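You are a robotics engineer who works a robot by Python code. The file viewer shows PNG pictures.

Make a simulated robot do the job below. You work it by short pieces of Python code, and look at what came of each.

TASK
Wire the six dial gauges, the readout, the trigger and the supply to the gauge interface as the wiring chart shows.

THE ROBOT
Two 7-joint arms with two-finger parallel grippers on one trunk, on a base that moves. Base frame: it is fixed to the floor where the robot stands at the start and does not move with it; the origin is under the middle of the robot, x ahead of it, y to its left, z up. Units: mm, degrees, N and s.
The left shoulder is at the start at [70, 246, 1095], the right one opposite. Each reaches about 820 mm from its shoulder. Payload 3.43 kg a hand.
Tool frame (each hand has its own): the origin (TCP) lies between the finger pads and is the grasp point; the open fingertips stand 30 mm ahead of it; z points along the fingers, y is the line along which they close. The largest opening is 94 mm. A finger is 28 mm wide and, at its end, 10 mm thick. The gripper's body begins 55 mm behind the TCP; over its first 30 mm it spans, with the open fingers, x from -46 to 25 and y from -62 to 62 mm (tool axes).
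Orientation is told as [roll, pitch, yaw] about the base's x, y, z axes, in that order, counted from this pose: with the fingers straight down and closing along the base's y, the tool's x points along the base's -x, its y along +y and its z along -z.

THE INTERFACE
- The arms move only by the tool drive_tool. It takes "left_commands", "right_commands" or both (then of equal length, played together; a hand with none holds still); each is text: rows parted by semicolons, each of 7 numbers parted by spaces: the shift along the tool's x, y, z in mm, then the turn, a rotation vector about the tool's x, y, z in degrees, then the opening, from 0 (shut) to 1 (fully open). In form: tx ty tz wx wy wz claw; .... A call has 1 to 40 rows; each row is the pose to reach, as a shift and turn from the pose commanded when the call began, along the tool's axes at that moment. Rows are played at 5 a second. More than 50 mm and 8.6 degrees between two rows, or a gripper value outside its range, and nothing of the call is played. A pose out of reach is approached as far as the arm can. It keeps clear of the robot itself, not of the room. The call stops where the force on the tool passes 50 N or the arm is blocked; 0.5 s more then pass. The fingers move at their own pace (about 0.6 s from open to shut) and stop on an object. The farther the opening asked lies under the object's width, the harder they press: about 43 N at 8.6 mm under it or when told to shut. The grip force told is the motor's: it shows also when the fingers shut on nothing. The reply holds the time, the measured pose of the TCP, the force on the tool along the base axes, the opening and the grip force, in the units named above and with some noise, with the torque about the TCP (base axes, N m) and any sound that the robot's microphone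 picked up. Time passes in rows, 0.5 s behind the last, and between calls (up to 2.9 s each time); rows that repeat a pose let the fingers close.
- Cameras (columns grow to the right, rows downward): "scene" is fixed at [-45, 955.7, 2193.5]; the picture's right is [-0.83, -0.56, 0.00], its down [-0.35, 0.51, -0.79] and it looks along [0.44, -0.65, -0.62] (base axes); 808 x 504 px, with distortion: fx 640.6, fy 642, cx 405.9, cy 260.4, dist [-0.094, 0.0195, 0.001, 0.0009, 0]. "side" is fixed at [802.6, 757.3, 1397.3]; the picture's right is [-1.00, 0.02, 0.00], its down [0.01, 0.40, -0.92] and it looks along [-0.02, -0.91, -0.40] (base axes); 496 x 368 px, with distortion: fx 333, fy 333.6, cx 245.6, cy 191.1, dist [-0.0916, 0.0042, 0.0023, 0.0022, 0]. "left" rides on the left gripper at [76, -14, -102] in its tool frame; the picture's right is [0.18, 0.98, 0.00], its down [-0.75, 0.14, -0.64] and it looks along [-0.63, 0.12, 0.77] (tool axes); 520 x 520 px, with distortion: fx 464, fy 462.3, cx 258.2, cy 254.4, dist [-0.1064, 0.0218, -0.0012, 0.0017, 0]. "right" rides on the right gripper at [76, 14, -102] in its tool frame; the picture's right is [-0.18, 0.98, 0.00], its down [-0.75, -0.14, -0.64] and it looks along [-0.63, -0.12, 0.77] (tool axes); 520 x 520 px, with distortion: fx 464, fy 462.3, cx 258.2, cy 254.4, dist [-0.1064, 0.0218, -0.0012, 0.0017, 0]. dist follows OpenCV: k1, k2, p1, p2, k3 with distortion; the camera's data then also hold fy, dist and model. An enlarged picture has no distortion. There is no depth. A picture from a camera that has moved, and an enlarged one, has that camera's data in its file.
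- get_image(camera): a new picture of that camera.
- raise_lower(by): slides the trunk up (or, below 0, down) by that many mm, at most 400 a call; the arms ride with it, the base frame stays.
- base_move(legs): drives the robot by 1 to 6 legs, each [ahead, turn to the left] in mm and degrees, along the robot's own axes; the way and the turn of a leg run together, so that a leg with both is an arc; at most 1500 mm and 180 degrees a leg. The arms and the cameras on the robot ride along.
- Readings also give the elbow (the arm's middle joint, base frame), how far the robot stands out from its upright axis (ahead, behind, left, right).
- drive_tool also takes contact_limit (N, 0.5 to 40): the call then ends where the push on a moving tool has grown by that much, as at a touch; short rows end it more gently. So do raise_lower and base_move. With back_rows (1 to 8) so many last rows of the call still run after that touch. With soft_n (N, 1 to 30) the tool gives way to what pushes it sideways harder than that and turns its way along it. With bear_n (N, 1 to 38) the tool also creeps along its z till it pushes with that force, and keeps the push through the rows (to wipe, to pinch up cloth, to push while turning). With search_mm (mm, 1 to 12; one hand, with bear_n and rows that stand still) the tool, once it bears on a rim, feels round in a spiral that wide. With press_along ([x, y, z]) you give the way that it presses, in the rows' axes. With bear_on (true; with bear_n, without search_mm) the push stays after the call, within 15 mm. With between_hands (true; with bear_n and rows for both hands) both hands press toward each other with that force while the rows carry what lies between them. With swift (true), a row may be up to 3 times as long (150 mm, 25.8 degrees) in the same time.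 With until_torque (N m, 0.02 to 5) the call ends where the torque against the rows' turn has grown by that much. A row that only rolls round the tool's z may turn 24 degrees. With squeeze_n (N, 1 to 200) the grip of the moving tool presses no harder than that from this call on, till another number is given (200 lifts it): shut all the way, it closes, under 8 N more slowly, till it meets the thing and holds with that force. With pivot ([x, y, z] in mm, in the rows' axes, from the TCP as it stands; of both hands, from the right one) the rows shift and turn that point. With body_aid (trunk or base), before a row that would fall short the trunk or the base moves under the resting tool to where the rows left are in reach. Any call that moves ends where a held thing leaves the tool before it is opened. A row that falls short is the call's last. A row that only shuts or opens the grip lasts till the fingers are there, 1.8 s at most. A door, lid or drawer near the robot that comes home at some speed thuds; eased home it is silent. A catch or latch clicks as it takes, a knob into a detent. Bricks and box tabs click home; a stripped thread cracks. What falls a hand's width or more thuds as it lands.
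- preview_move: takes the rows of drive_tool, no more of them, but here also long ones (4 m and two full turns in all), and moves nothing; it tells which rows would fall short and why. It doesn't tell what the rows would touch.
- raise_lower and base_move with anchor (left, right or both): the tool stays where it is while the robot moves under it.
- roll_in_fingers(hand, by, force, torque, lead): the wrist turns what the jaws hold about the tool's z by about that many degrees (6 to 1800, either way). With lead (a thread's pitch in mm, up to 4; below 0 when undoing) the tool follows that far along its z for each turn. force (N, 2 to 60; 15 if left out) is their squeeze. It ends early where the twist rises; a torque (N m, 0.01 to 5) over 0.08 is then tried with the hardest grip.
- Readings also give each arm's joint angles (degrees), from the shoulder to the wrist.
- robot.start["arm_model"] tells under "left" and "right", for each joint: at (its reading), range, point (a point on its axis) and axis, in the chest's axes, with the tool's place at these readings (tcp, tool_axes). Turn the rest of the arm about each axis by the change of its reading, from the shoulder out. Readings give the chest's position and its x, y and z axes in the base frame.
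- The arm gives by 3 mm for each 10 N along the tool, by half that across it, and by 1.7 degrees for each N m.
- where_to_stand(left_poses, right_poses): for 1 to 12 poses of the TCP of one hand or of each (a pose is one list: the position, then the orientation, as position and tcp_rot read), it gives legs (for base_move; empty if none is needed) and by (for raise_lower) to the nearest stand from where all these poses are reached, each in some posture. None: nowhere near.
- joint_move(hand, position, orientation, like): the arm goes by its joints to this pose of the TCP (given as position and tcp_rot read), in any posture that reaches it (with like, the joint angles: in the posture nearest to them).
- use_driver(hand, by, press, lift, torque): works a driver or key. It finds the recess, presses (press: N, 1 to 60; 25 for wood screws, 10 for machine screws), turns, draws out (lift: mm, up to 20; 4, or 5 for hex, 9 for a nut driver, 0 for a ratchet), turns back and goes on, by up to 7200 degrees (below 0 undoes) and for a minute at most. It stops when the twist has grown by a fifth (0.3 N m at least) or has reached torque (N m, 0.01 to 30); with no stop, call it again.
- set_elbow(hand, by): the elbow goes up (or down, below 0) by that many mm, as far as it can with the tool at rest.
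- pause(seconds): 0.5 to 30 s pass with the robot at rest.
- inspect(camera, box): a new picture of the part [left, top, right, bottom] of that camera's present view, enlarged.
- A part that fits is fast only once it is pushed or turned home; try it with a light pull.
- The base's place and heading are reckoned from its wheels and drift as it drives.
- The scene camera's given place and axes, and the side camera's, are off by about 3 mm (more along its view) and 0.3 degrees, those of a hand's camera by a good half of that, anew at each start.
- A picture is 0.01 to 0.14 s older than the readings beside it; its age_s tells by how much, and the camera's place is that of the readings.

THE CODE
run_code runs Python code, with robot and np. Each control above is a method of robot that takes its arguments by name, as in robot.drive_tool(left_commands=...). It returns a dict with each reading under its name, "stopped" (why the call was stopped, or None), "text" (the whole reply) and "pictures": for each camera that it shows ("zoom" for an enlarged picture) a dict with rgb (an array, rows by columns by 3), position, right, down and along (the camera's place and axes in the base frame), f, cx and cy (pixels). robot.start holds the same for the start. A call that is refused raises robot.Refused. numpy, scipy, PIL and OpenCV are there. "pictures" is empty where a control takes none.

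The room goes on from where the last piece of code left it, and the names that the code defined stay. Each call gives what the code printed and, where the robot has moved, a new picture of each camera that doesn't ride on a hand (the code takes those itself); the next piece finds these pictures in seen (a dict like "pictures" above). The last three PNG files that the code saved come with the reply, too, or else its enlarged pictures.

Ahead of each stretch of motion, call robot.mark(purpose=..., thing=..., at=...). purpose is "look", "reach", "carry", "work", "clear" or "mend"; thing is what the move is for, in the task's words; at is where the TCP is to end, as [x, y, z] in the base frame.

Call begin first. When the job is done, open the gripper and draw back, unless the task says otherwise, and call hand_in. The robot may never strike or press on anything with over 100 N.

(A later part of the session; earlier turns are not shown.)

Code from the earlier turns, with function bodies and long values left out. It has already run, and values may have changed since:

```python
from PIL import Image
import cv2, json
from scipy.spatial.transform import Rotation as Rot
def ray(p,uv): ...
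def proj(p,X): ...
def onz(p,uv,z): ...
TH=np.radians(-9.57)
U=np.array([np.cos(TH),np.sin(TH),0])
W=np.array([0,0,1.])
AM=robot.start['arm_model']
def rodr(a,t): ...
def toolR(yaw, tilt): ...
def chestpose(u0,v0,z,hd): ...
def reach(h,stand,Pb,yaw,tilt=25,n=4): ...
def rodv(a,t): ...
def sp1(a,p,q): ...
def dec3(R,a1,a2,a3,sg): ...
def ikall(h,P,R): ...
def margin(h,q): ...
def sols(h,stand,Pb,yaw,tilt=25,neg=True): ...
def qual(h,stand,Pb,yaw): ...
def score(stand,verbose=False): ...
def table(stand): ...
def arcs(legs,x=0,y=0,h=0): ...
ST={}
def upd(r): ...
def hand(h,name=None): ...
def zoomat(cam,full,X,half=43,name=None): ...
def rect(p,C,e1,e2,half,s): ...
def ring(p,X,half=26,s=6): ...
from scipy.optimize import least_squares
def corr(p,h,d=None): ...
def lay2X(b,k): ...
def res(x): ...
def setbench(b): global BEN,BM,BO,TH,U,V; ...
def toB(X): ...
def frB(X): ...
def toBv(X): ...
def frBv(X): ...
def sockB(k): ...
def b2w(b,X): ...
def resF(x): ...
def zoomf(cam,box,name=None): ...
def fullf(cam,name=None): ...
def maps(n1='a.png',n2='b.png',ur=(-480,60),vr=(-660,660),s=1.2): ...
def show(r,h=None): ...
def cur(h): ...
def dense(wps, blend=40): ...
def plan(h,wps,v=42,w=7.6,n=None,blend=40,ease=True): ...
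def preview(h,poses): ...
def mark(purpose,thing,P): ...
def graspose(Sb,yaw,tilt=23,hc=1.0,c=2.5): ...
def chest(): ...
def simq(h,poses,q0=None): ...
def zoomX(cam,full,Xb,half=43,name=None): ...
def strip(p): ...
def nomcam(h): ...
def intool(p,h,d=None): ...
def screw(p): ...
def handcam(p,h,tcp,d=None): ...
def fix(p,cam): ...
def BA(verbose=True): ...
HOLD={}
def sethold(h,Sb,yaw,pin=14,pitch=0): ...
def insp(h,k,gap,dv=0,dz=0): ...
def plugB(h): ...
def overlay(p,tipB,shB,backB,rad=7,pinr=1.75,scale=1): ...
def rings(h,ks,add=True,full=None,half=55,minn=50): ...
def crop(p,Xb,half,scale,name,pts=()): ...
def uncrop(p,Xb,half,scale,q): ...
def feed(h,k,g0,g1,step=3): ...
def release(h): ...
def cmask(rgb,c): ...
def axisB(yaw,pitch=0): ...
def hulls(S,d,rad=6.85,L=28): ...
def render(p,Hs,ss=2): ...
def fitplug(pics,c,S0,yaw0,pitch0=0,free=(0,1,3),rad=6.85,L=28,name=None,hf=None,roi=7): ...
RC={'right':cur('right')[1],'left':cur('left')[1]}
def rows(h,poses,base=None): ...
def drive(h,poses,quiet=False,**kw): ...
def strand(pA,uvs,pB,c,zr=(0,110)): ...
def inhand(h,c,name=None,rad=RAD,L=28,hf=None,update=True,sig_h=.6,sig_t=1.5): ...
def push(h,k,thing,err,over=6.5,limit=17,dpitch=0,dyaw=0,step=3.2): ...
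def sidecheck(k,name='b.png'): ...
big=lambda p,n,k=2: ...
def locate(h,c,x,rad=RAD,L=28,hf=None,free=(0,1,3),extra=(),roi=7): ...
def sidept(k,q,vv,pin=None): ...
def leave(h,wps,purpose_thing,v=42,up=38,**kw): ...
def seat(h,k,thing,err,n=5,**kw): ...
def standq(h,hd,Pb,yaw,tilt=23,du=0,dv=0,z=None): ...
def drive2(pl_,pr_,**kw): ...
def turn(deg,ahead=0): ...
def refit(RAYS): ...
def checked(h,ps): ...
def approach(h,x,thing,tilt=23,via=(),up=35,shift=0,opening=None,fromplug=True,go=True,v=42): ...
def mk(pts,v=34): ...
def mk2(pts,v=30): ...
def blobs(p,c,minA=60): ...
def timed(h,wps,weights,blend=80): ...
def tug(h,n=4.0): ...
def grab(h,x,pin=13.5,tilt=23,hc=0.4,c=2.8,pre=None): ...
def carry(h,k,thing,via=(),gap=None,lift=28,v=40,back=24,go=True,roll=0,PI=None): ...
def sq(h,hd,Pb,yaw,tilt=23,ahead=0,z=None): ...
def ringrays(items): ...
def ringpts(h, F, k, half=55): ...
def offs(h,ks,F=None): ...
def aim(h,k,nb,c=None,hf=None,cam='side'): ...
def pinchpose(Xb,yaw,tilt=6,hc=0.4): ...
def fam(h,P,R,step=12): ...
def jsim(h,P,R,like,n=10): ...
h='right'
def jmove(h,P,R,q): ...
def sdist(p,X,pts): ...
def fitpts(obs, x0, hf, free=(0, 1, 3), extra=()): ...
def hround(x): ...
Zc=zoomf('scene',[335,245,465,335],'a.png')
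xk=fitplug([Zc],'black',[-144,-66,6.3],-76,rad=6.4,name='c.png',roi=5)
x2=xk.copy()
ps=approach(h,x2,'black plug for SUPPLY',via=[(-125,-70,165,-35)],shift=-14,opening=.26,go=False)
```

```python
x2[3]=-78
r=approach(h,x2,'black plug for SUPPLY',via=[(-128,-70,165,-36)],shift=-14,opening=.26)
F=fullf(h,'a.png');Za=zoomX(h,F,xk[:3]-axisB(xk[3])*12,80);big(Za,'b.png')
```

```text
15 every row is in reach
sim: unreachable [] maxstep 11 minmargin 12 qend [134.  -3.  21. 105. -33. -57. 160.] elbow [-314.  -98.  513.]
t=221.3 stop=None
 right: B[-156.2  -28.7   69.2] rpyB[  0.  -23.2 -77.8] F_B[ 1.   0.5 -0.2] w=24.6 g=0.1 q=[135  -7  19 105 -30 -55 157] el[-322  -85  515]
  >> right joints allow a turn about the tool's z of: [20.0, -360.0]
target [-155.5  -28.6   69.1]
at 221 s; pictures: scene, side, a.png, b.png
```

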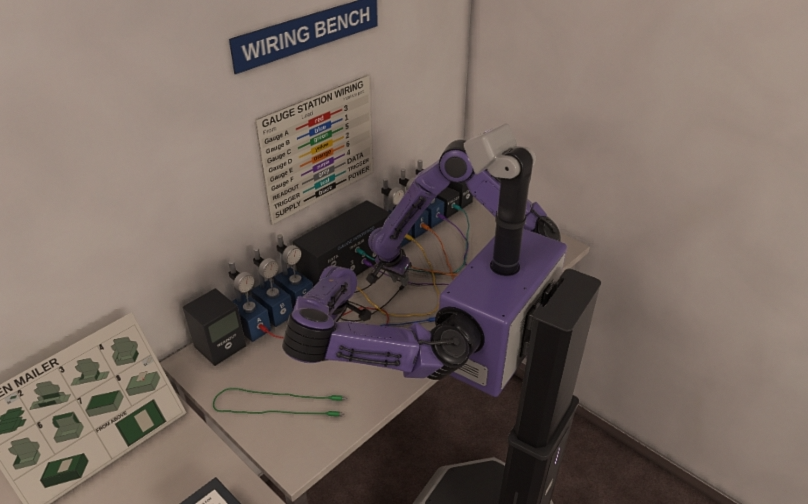

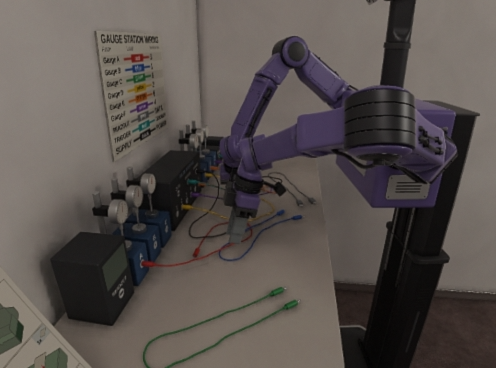

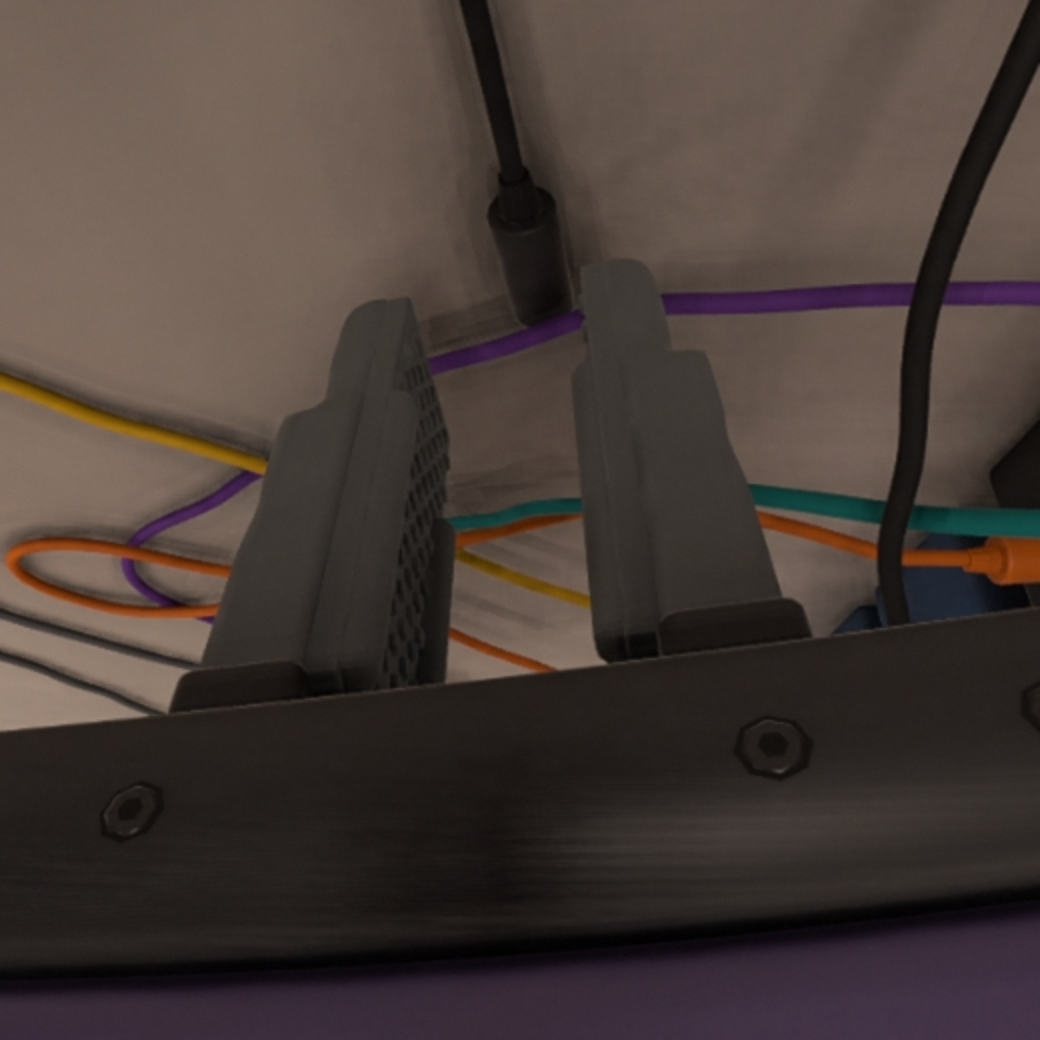

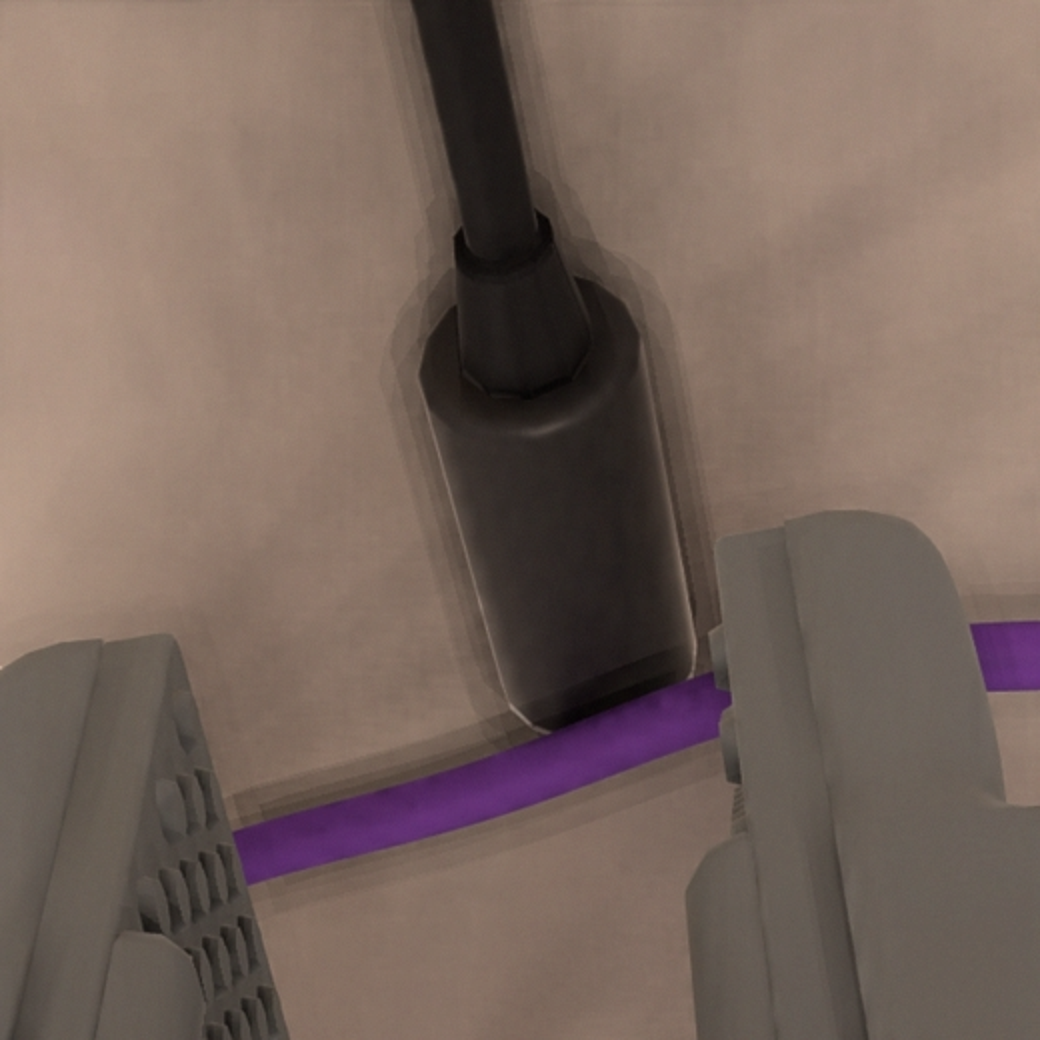

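```python
body=np.array([(419,377),(440,465),(470,565),(495,660),(510,708),(535,730),(639,336),(660,430),(678,535),(695,645),(692,672),(628,306),(600,284),(428,342),(450,310)])/2-.25
x9=fitpts([(Za,0,body)],[-147,-68,6.3,-78,0,6.42,27.4,8,2.6],hround,free=(0,1,3))
x9b=fitpts([(Za,0,body)],[-147,-68,6.3,-78,0,6.42,27.4,8,2.6],hround,free=(0,1,3,5,6))
d=axisB(x9[3]);e=np.cross([0,0,1],d)
for uv,z in [((250,855),12),((450,803),14),((620,733),15),((720,700),16),((1000,655),21)]:
    X=toB(onz(Za,np.array(uv)/2,BO[2]+z))-x9[:3];print('along %.1f left %.1f'%(X@d,X@e))
```

```text
fit [-143.42, -69.02, 6.3, -77.54, 0.0, 6.42, 27.4, 8.0, 2.6] res 0.2 0.74
fit [-143.24, -70.2, 6.3, -77.78, 0.0, 6.51, 28.6, 8.0, 2.6] res 0.06 0.19
along 7.4 left -25.4
along 2.7 left -10.8
along -2.8 left 1.1
along -5.6 left 7.7
along -11.7 left 24.3
at 221 s; pictures: none, as the robot has not moved
```

```python
xk=np.array([-143.3,-69.8,6.3,-77.7,0.])
G,GR=graspose(xk[:3],xk[3],23,.4,2.8);d=frBv(axisB(xk[3]))
r=grab(h,xk,pin=8,pre=[(G-d*17+W*20,GR,.25,8),(G-d*15+W*2.5,GR,.25,6)])
F=fullf(h,'a.png')
```

```text
down: err [ 1.6 -1.4  0.2] Fz -1.1
t=223.4 stop=None
 right: B[-148.2  -42.6   33.6] rpyB[ -0.2 -23.1 -77.7] F_B[-0.  -1.  -0.2] w=11.1 g=42.4 q=[129  -7  16 103 -33 -50 156] el[-308  -81  493]
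  >> right joints allow a turn about the tool's z of: [30.0, -360.0]
target [-149.1  -43.    33.5]
in hand: shoulder [-14.7  -0.9  36. ] axis tilt 23.1 yaw off 0.1
at 223 s; pictures: scene, side, a.png
```

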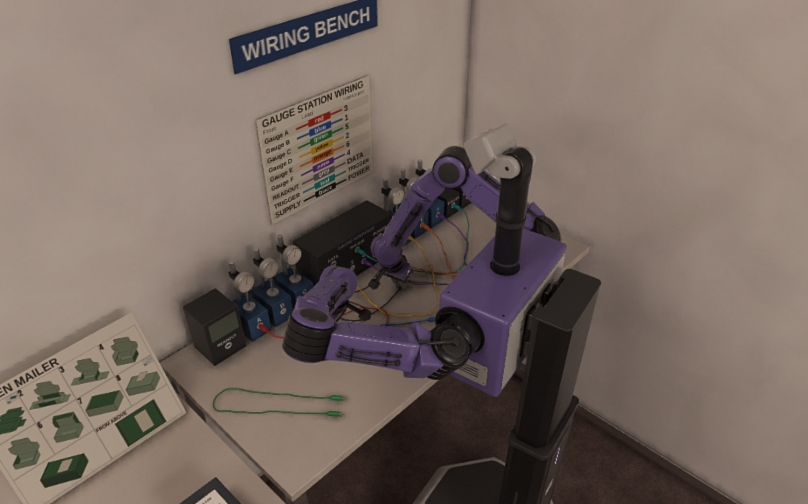

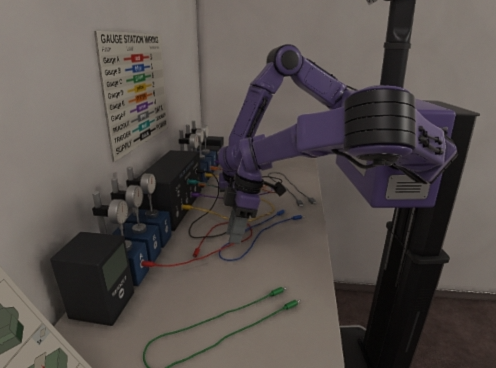

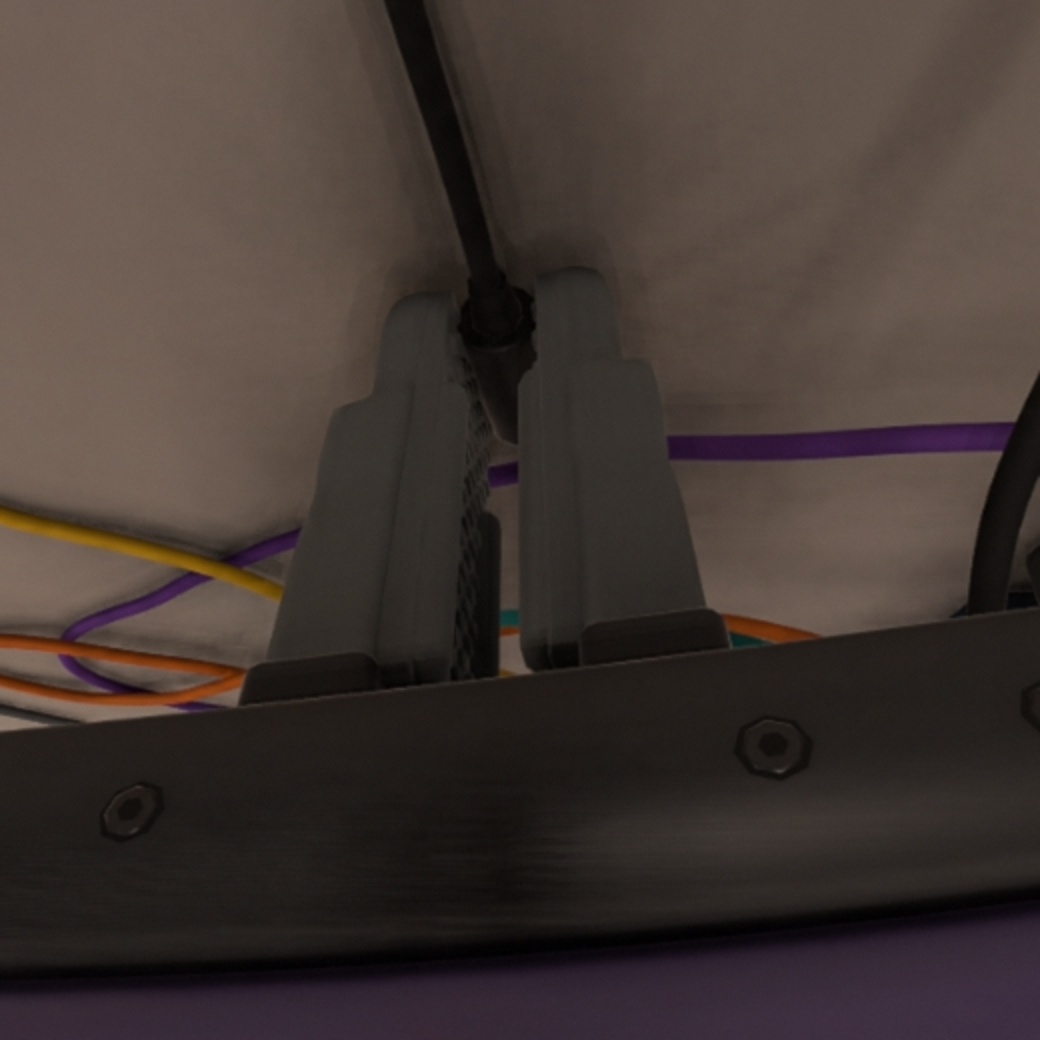

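```python
P,R=cur(h);tl=HOLD[h]['tilt']
w1=[(P-d*22+W*4,RC[h],0,8),(frB([-162,-18,75]),toolR(-76,tl),0,25),(frB([-172,-90,110]),toolR(-70,tl),0,50),(frB([-175,-300,108]),toolR(-56,tl),0)]
ps=plan(h,w1,v=36);checked(h,ps)
PI,RI=insp(h,'SUPPLY',18)
ps2=plan(h,w1[:-1]+[w1[-1]+(50,),(frB([-140,-480,100]),toolR(-32,tl),0,60),(PI-U*24+W*4,toolR(-6,tl),0,18),(PI,RI,0)],v=40);checked(h,ps2)
mark('carry','black plug to SUPPLY',insp(h,'SUPPLY',0)[0]);r=drive(h,ps)
Zc=zoomf('scene',[335,225,475,335],'a.png')
Zs=zoomf('side',[185,165,275,232],'b.png')
```

```text
12 every row is in reach
sim: unreachable [] maxstep 6 minmargin 12 qend [158.  22. -18. 128. -72. -31. 122.] elbow [-391. -257.  569.]
19 every row is in reach
sim: unreachable [] maxstep 23 minmargin 1 qend [131.  70.   5.  56. -23. -50. -19.] elbow [-393. -414.  378.]
t=226.3 stop=None
 right: B[-176.  -302.2  106.3] rpyB[  0.2 -22.8 -56.4] F_B[-0.5 -0.6 -0.7] w=11.0 g=43.1 q=[159  24 -18 128 -74 -33 123] el[-394 -268  566]
  >> right joints allow a turn about the tool's z of: [170.0, -300.0]
at 226 s; pictures: scene, side, a.png, b.png
```

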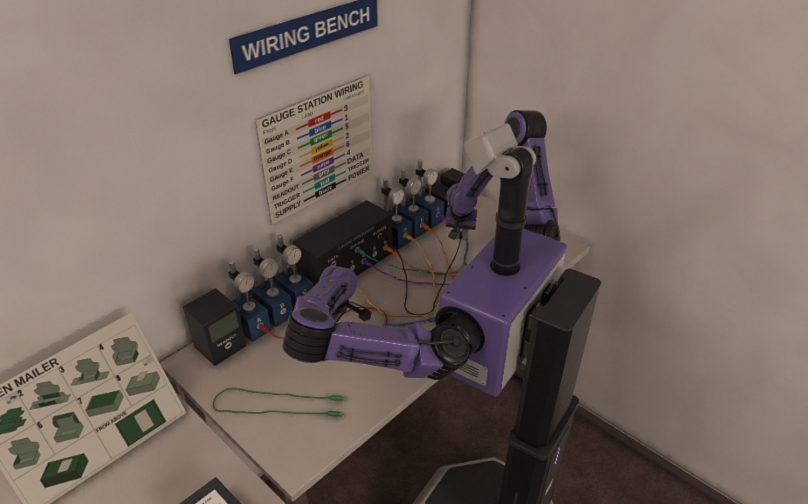

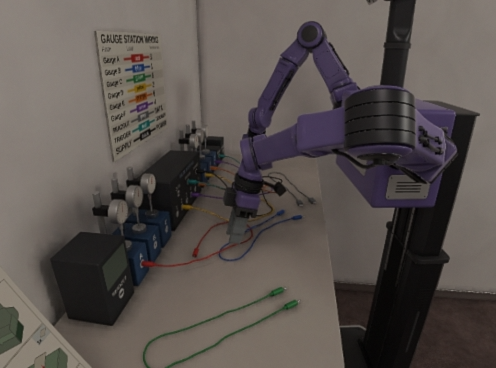

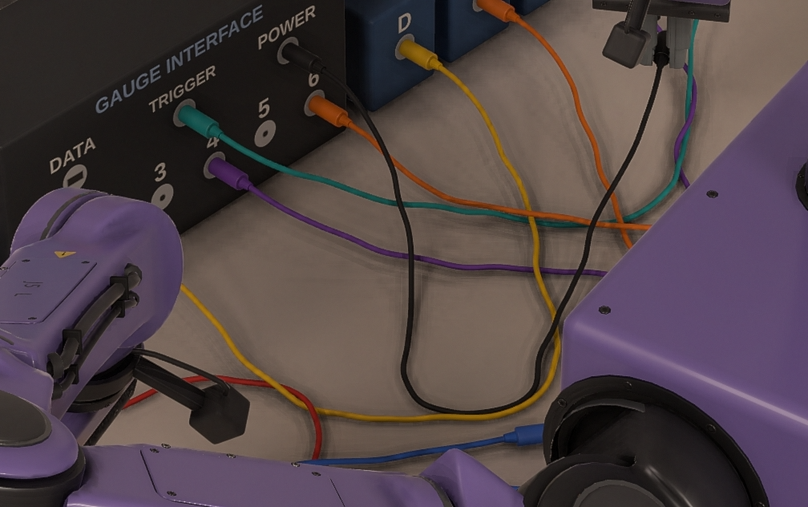

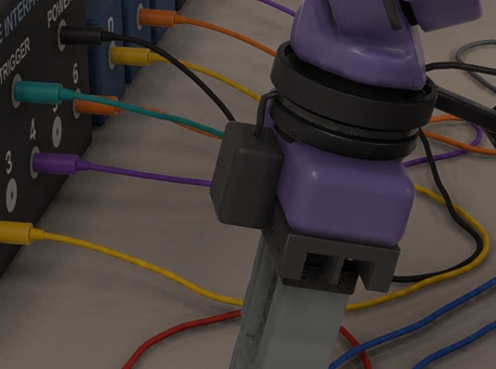

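```python
ps=plan(h,[(frB([-135,-470,102]),toolR(-34,tl),0,60),(PI-U*24+W*5,toolR(-6,tl),0,18),(PI,RI,0)],v=36);checked(h,ps)
r=drive(h,ps);print(toB(PI),plugB(h))
err=aim(h,'SUPPLY',['SUPPLY'],None,cam='side')
Zc=zoomX('scene',fullf('scene'),sockB('SUPPLY')+[-22,0,0],67,'c.png')
```

```text
11 every row is in reach
sim: unreachable [] maxstep 21 minmargin 2 qend [131.  70.   5.  56. -23. -50. -19.] elbow [-393. -414.  378.]
t=229.1 stop=None
 right: B[ -45.4 -559.9   72.8] rpyB[ -0.1 -23.1  -0.2] F_B[-0.2 -0.3  0.3] w=11.0 g=43.2 q=[133  72   8  57 -30 -51 -15] el[-399 -419  375]
  >> right joints allow a turn about the tool's z of: [220.0, -160.0]
[ -45.6 -560.    72.3] (array([  -9.7, -560.1,   45.5]), array([ -17.7, -560.1,   45.5]), array([ -45.7, -560. ,   45.5]))
 offset [0.2, -0.47, 2.73] {'SUPPLY': (10, 10)}
tip - hole by hand camera [-9.9  0.4 -2.2]
px per mm: up [ -0.3 -10.4] left [-2.2  3.1]
at 229 s; pictures: scene, side, a.png, b.png, c.png
```

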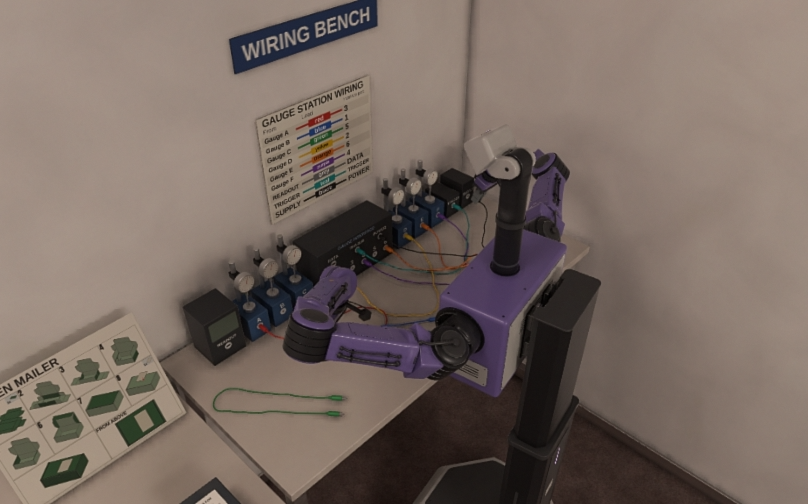

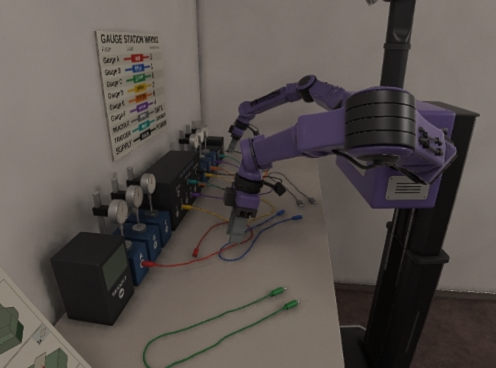

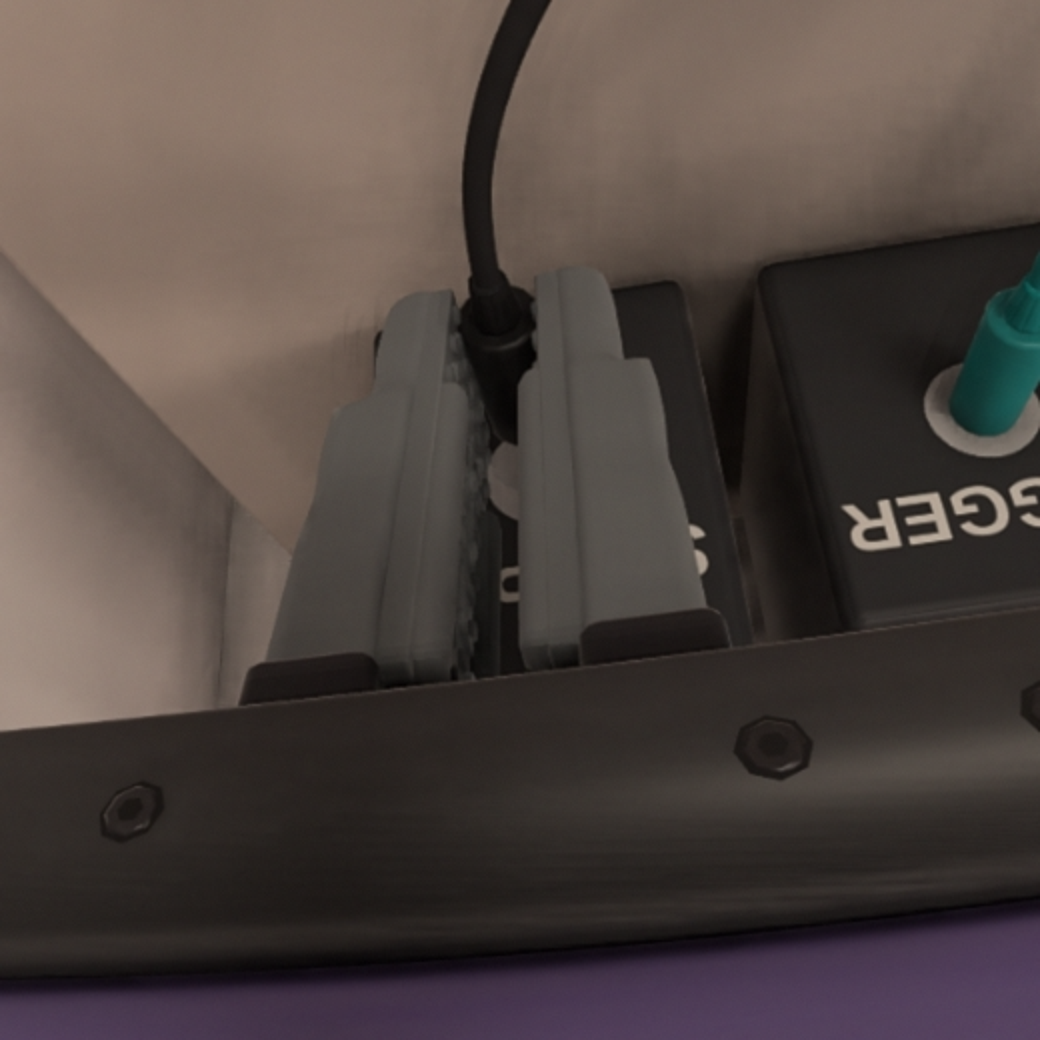

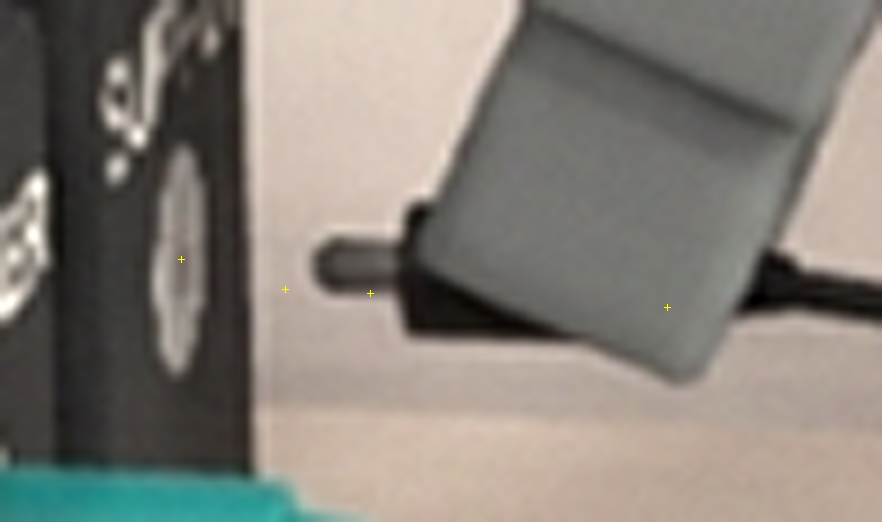

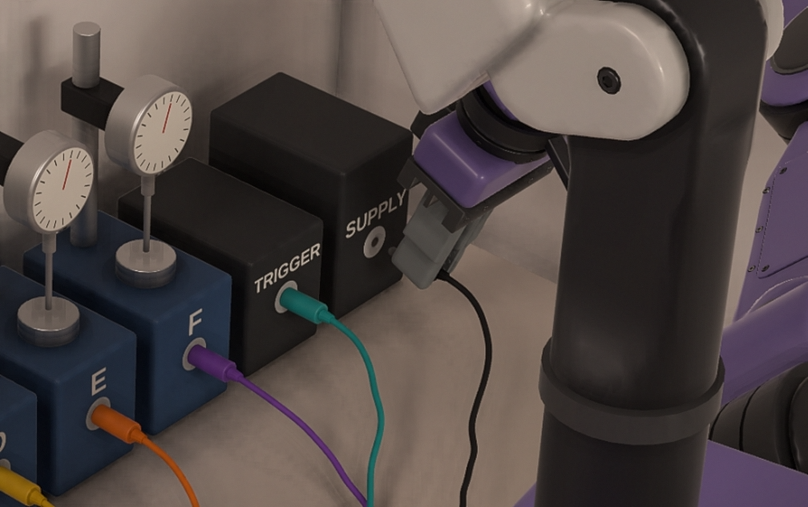

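```python
F=fullf(h);off=offs(h,['TRIGBOX','SUPPLY'],F);off2=offs(h,['TRIGBOX'],F)
print(plugB(h)[0]-sockB('SUPPLY')-off)
D=ringpts(h,F,'SUPPLY');O=np.array([toB(o) for o,q in D]);Q=np.array([toB(q) for o,q in D])
for uo in (0,1,2,2.6,3.5):
    X=O+(Q-O)*((uo-O[:,0])/(Q-O)[:,0])[:,None]-sockB('SUPPLY')
    s=least_squares(lambda x:np.hypot(X[:,1]-x[0],X[:,2]-x[1])-10.53,[0,0]);print(uo,s.x.round(2),np.abs(s.fun).max().round(2))
Za=zoomf(h,[215,195,295,275]);im=overlay(Za,*plugB(h),rad=6.4,pinr=2.6,scale=2)
t=np.linspace(0,2*np.pi,80)[:,None]
for q in proj(Za,frB(sockB('SUPPLY')+off+10.53*(np.cos(t)*np.array([0,1,0])+np.sin(t)*np.array([0,0,1])))): cv2.circle(im,(int(q[0]*2),int(q[1]*2)),2,(255,0,0),-1)
Image.fromarray(im).save('a.png')
```

```text
offset [3.08, -1.29, 0.87] {'TRIGBOX': (64, 64), 'SUPPLY': (7, 10)}
 offset [2.67, -1.44, 1.08] {'TRIGBOX': (64, 64)}
[-12.8   1.2  -0.4]
0 [-0.4  2.8] 0.07
1 [-0.6  2.3] 0.05
2 [-0.8  1.7] 0.04
2.6 [-0.9  1.4] 0.03
3.5 [-1.1  0.8] 0.03
at 229 s; pictures: a.png
```

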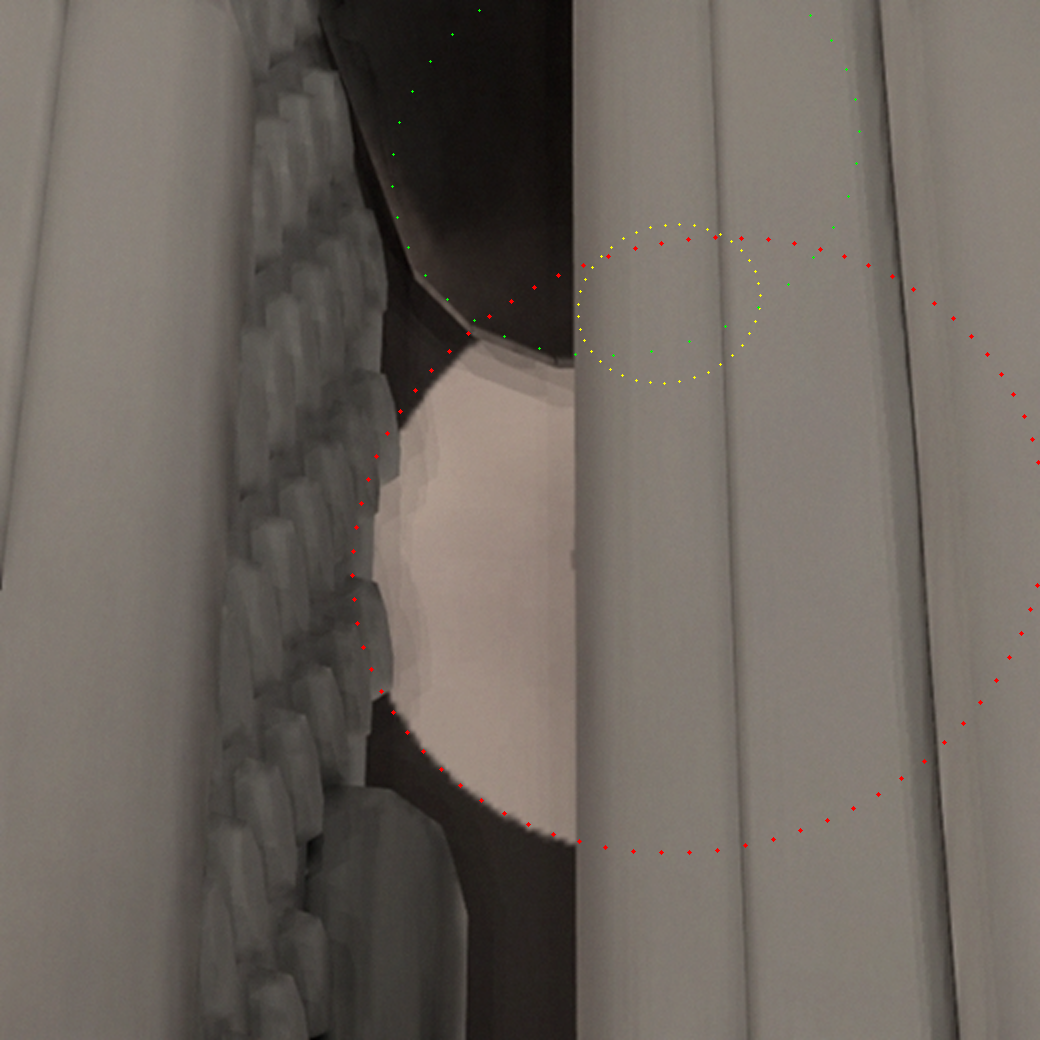

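```python
r=seat(h,'SUPPLY','black plug into SUPPLY',[-12.7,0.9,0.3],n=5)
F=fullf(h,'a.png')
```

```text
t=231.4 stop=None
 right: B[ -23.7 -560.7   72.6] rpyB[ -0.  -22.3   0.3] F_B[-15.7   3.2   0.1] w=11.1 g=43.3 q=[116  66  19  45 -18 -56 -20] el[-361 -399  361]
  >> right joints allow a turn about the tool's z of: [210.0, -160.0]
  >> heard: snap
moved [21.7 -0.8 -0.2] wanted [20.7 -0.9 -0.3] plug [   3.6 -560.6   44.9]
t=232.7 stop=None
 right: B[ -23.9 -559.9   70.7] rpyB[ -0.1 -23.5   0.1] F_B[ 7.5 -1.9 -1. ] w=11.0 g=43.0 q=[121  68  15  50 -22 -52 -19] el[-377 -407  366]
  >> right joints allow a turn about the tool's z of: [220.0, -160.0]
pull moved [-0.2  0.8 -1.9]
at 233 s; pictures: scene, side, b.png, a.png
```

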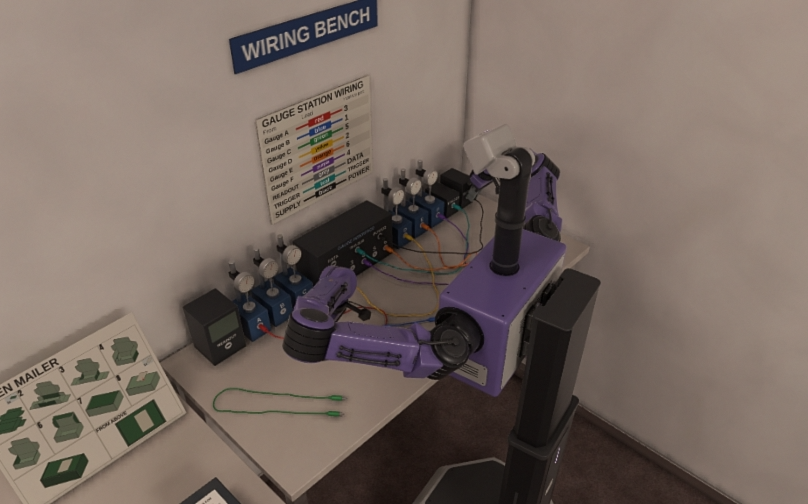

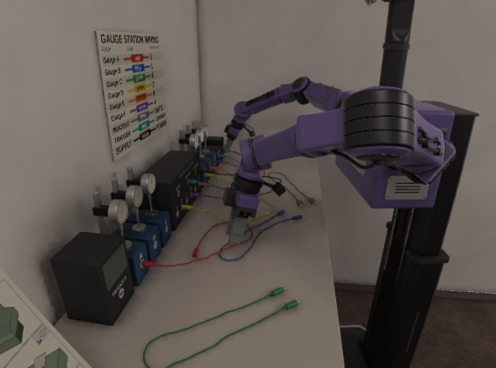

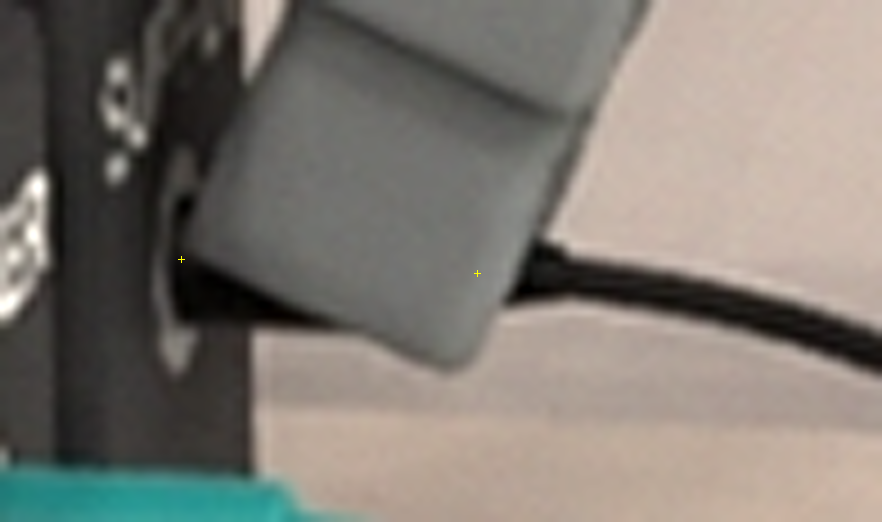

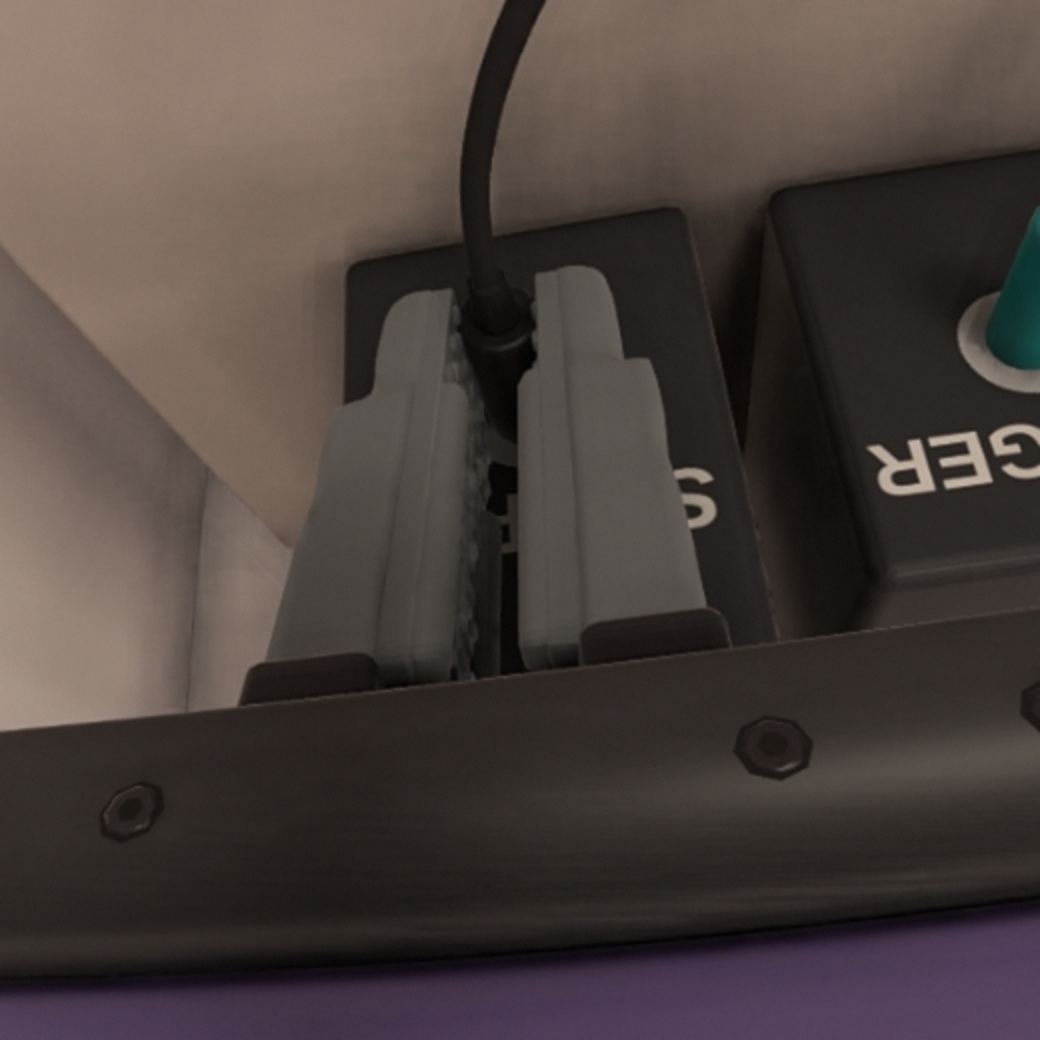

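```python
FL=fullf('left','a.png')
Zs=zoomf('side',[150,205,270,294],'b.png')
Zc=zoomf('scene',[240,270,400,370],'c.png')
print(blobs(Zs,'red'))
```

```text
[array([191.3, 193.2]), array([ 11.7, 244.8])]
at 233 s; pictures: a.png, b.png, c.png
```

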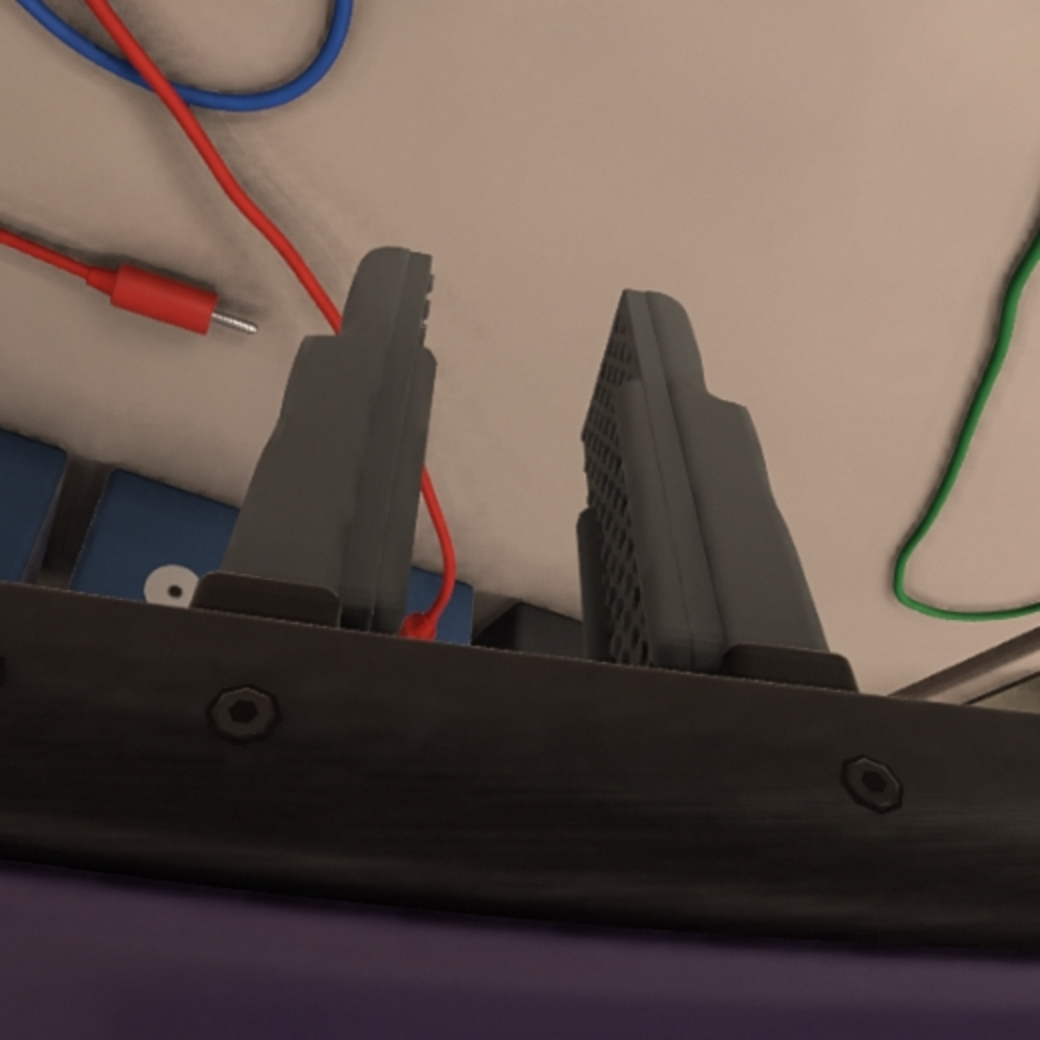

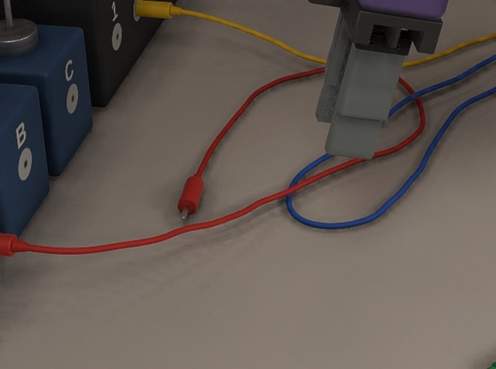

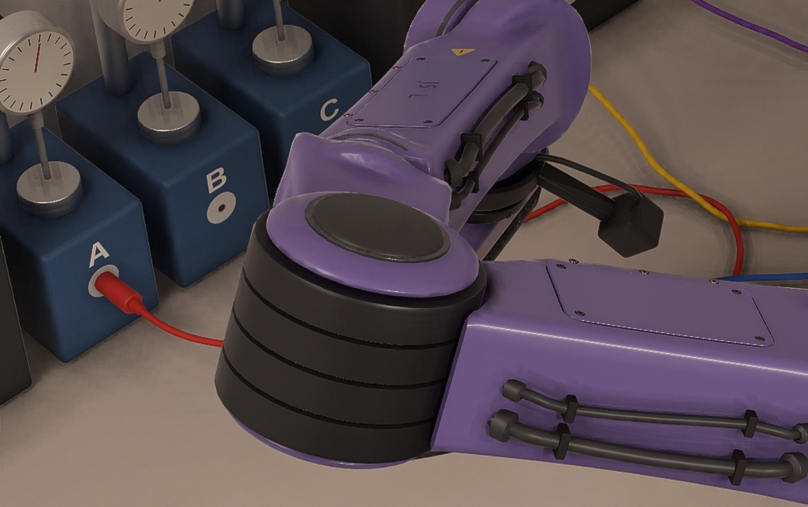

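```python
xr=fitplug([zoomX('left',FL,np.array([-100,262,6.]),60),Zs],'red',toB(onz(FL,(105,156),BO[2]+6.3)),72,rad=6.27,name='a.png',roi=10)
P,R=cur('left')
for uv in [(628,292),(680,305),(705,393),(748,405),(765,490),(790,545),(825,648),(850,660),(655,660),(640,380)]:
    o,dd=ray(FL,np.array(uv)/2);o=R.T@(o-P);dd=R.T@dd;print(uv,(o+dd*(14-o[0])/dd[0]).round(1))
def rollR(phi,tilt=23,yaw=0): return Rot.from_rotvec(-frBv(axisB(yaw))*np.radians(phi)).as_matrix()@toolR(yaw,tilt)
def sqR(h,hd,P,R):
    c,_=chest();Rz=Rot.from_euler('z',np.degrees(TH)+hd,degrees=True).as_matrix()
    q,E,b=ikall(h,Rz.T@(P-c),Rz.T@R)
    if not len(q): return -99
    Eb=toB(E@Rz.T+c);m=np.minimum(margin(h,q),q[:,3]-20)-100*(Eb[:,2]<140)-100*(q[:,5]>0);return int(m.max())
s0=np.array([-15,0,36.])
for k in ('3','5'):
  for phi in (0,8,12,16,20):
    R=rollR(phi);print(k,phi,[sqR('left',hd,frB(sockB(k)+[3,0,0])-R@s0,R) for hd in (9.6,0,-8,-17)])
```

```text
fit red shoulder [-99.38, 280.24, 6.3] yaw 95.4 pitch 0.0 cost 21.6
(628, 292) [14.  15.6 28.8]
(680, 305) [14.  23.8 27.6]
(705, 393) [14.  23.7  2.5]
(748, 405) [14.  29.5  1.3]
(765, 490) [ 14.   27.9 -17.2]
(790, 545) [ 14.   28.8 -26.7]
(825, 648) [ 14.   28.9 -41.7]
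(850, 660) [ 14.   31.2 -42.9]
(655, 660) [ 14.   11.1 -46. ]
(640, 380) [14.  14.8  3. ]
3 0 [7, 26, 41, 54]
3 8 [14, 32, 46, 50]
3 12 [17, 34, 48, 49]
3 16 [19, 37, 51, 47]
3 20 [22, 39, 53, 46]
5 0 [-99, 0, 19, 36]
5 8 [-99, 10, 26, 42]
5 12 [-99, 13, 29, 45]
5 16 [-99, 16, 32, 47]
5 20 [-99, 19, 34, 50]
at 233 s; pictures: a.png
```

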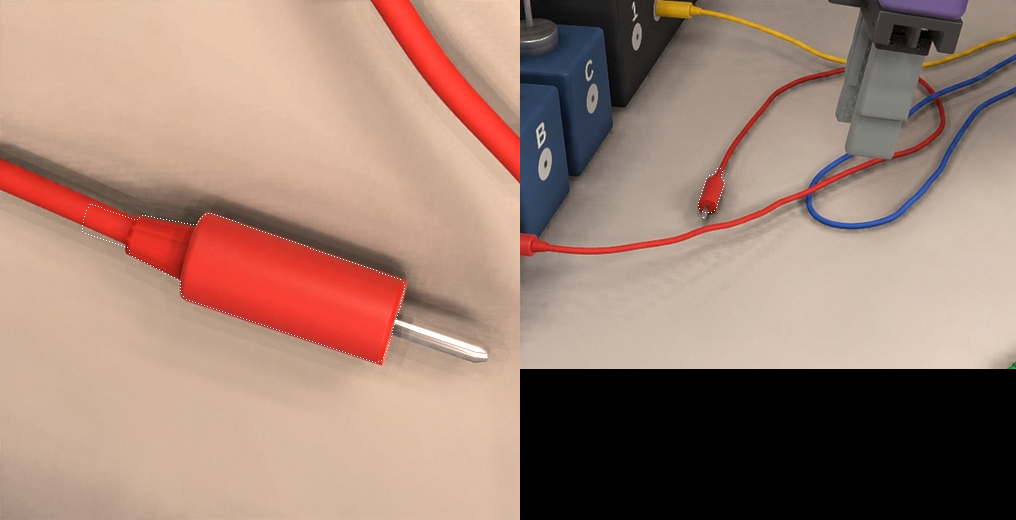

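```python
print(ST['left_joint angles'],AM['left']['range'])
for yw in (95,85):
    G,GR=graspose(xr[:3],yw,23);print(yw,[sqR('left',hd,G,GR) for hd in (9.6,0,-8,-17)]);fam('left',G,GR)
R=rollR(14);print('port 3');fam('left',frB(sockB('3')+[3,0,0])-R@s0,R)
```

```text
[123.8, 46.1, 50.4, 123.0, -72.2, -75.7, 103.9] [[-66.0, 170.0], [-23.0, 147.0], [-147.0, 147.0], [2.0, 144.0], [-164.0, 164.0], [-164.0, 164.0], [-172.0, 172.0]]
95 [13, 16, 20, 23]
[-1. -1.  0.] [113. -18.  17.  64. -16. -72. 150.] el [-344.  270.  409.] elC [333. 150.  80.] m 5
[ -1.  -1. 324.] [102.  -1.  46.  64. -45. -90. 168.] el [-333.  346.  370.] elC [357. 223.  41.] m 4
[ -1.  -1. 336.] [107.  -6.  36.  64. -37. -83. 162.] el [-335.  324.  388.] elC [351. 201.  59.] m 9
[ -1.  -1. 348.] [110. -11.  27.  64. -27. -77. 156.] el [-339.  298.  401.] elC [343. 176.  72.] m 11
85 [17, 19, 22, 25]
[-1. -1.  0.] [116. -17.  19.  71. -22. -65. 143.] el [-349.  272.  424.] elC [328. 152.  95.] m 5
[ -1.  -1. 216.] [  45.   -2.  140.   71. -112. -153.  171.] el [-400.  330.  140.] elC [ 289.  218. -190.] m 1
[ -1.  -1. 288.] [  85.   12.   77.   71.  -70. -111.  172.] el [-343.  402.  297.] elC [357. 279. -32.] m 0
[ -1.  -1. 300.] [  92.   10.   66.   71.  -65. -102.  169.] el [-339.  393.  328.] elC [360. 269.  -2.] m 3
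[ -1.  -1. 312.] [ 99.   6.  56.  71. -58. -94. 165.] el [-336.  377.  356.] elC [360. 253.  26.] m 6
[ -1.  -1. 324.] [104.   2.  46.  71. -51. -85. 161.] el [-336.  356.  381.] elC [356. 233.  51.] m 11
[ -1.  -1. 336.] [109.  -4.  36.  71. -43. -78. 156.] el [-338.  331.  401.] elC [349. 208.  71.] m 16
[ -1.  -1. 348.] [113. -10.  27.  71. -33. -71. 150.] el [-342.  303.  416.] elC [340. 181.  86.] m 12
port 3
[ -1.  -1. 204.] [  50.  -21.  144.   54. -137.  -94.   63.] el [-383.  242.  180.] elC [ 290.  129. -150.] m 2
[ -1.  -1. 216.] [  54.  -16.  135.   54. -128.  -92.   67.] el [-372.  262.  188.] elC [ 304.  146. -141.] m 6
[ -1.  -1. 228.] [  59.  -12.  126.   54. -119.  -89.   70.] el [-362.  279.  202.] elC [ 317.  161. -128.] m 10
[ -1.  -1. 240.] [  64.   -9.  116.   54. -111.  -84.   73.] el [-352.  293.  219.] elC [ 329.  174. -111.] m 13
[ -1.  -1. 252.] [  70.   -7.  106.   54. -103.  -80.   75.] el [-344.  303.  239.] elC [339. 182. -91.] m 15
[ -1.  -1. 264.] [ 75.  -6.  97.  54. -96. -74.  76.] el [-338.  310.  261.] elC [346. 187. -68.] m 17
[ -1.  -1. 276.] [ 81.  -6.  87.  54. -88. -68.  76.] el [-333.  311.  285.] elC [351. 188. -45.] m 17
[ -1.  -1. 288.] [ 87.  -7.  77.  54. -80. -62.  75.] el [-330.  308.  309.] elC [353. 184. -21.] m 16
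[ -1.  -1. 300.] [ 93.  -8.  67.  54. -71. -56.  73.] el [-330.  301.  332.] elC [352. 177.   2.] m 14
[ -1.  -1. 312.] [ 98. -11.  58.  54. -61. -50.  70.] el [-332.  289.  353.] elC [348. 166.  23.] m 11
[ -1.  -1. 324.] [103. -15.  48.  54. -49. -45.  66.] el [-336.  274.  371.] elC [342. 152.  42.] m 8
[ -1.  -1. 336.] [107. -19.  39.  54. -35. -40.  59.] el [-342.  256.  386.] elC [333. 135.  56.] m 4
at 233 s; pictures: none, as the robot has not moved
```

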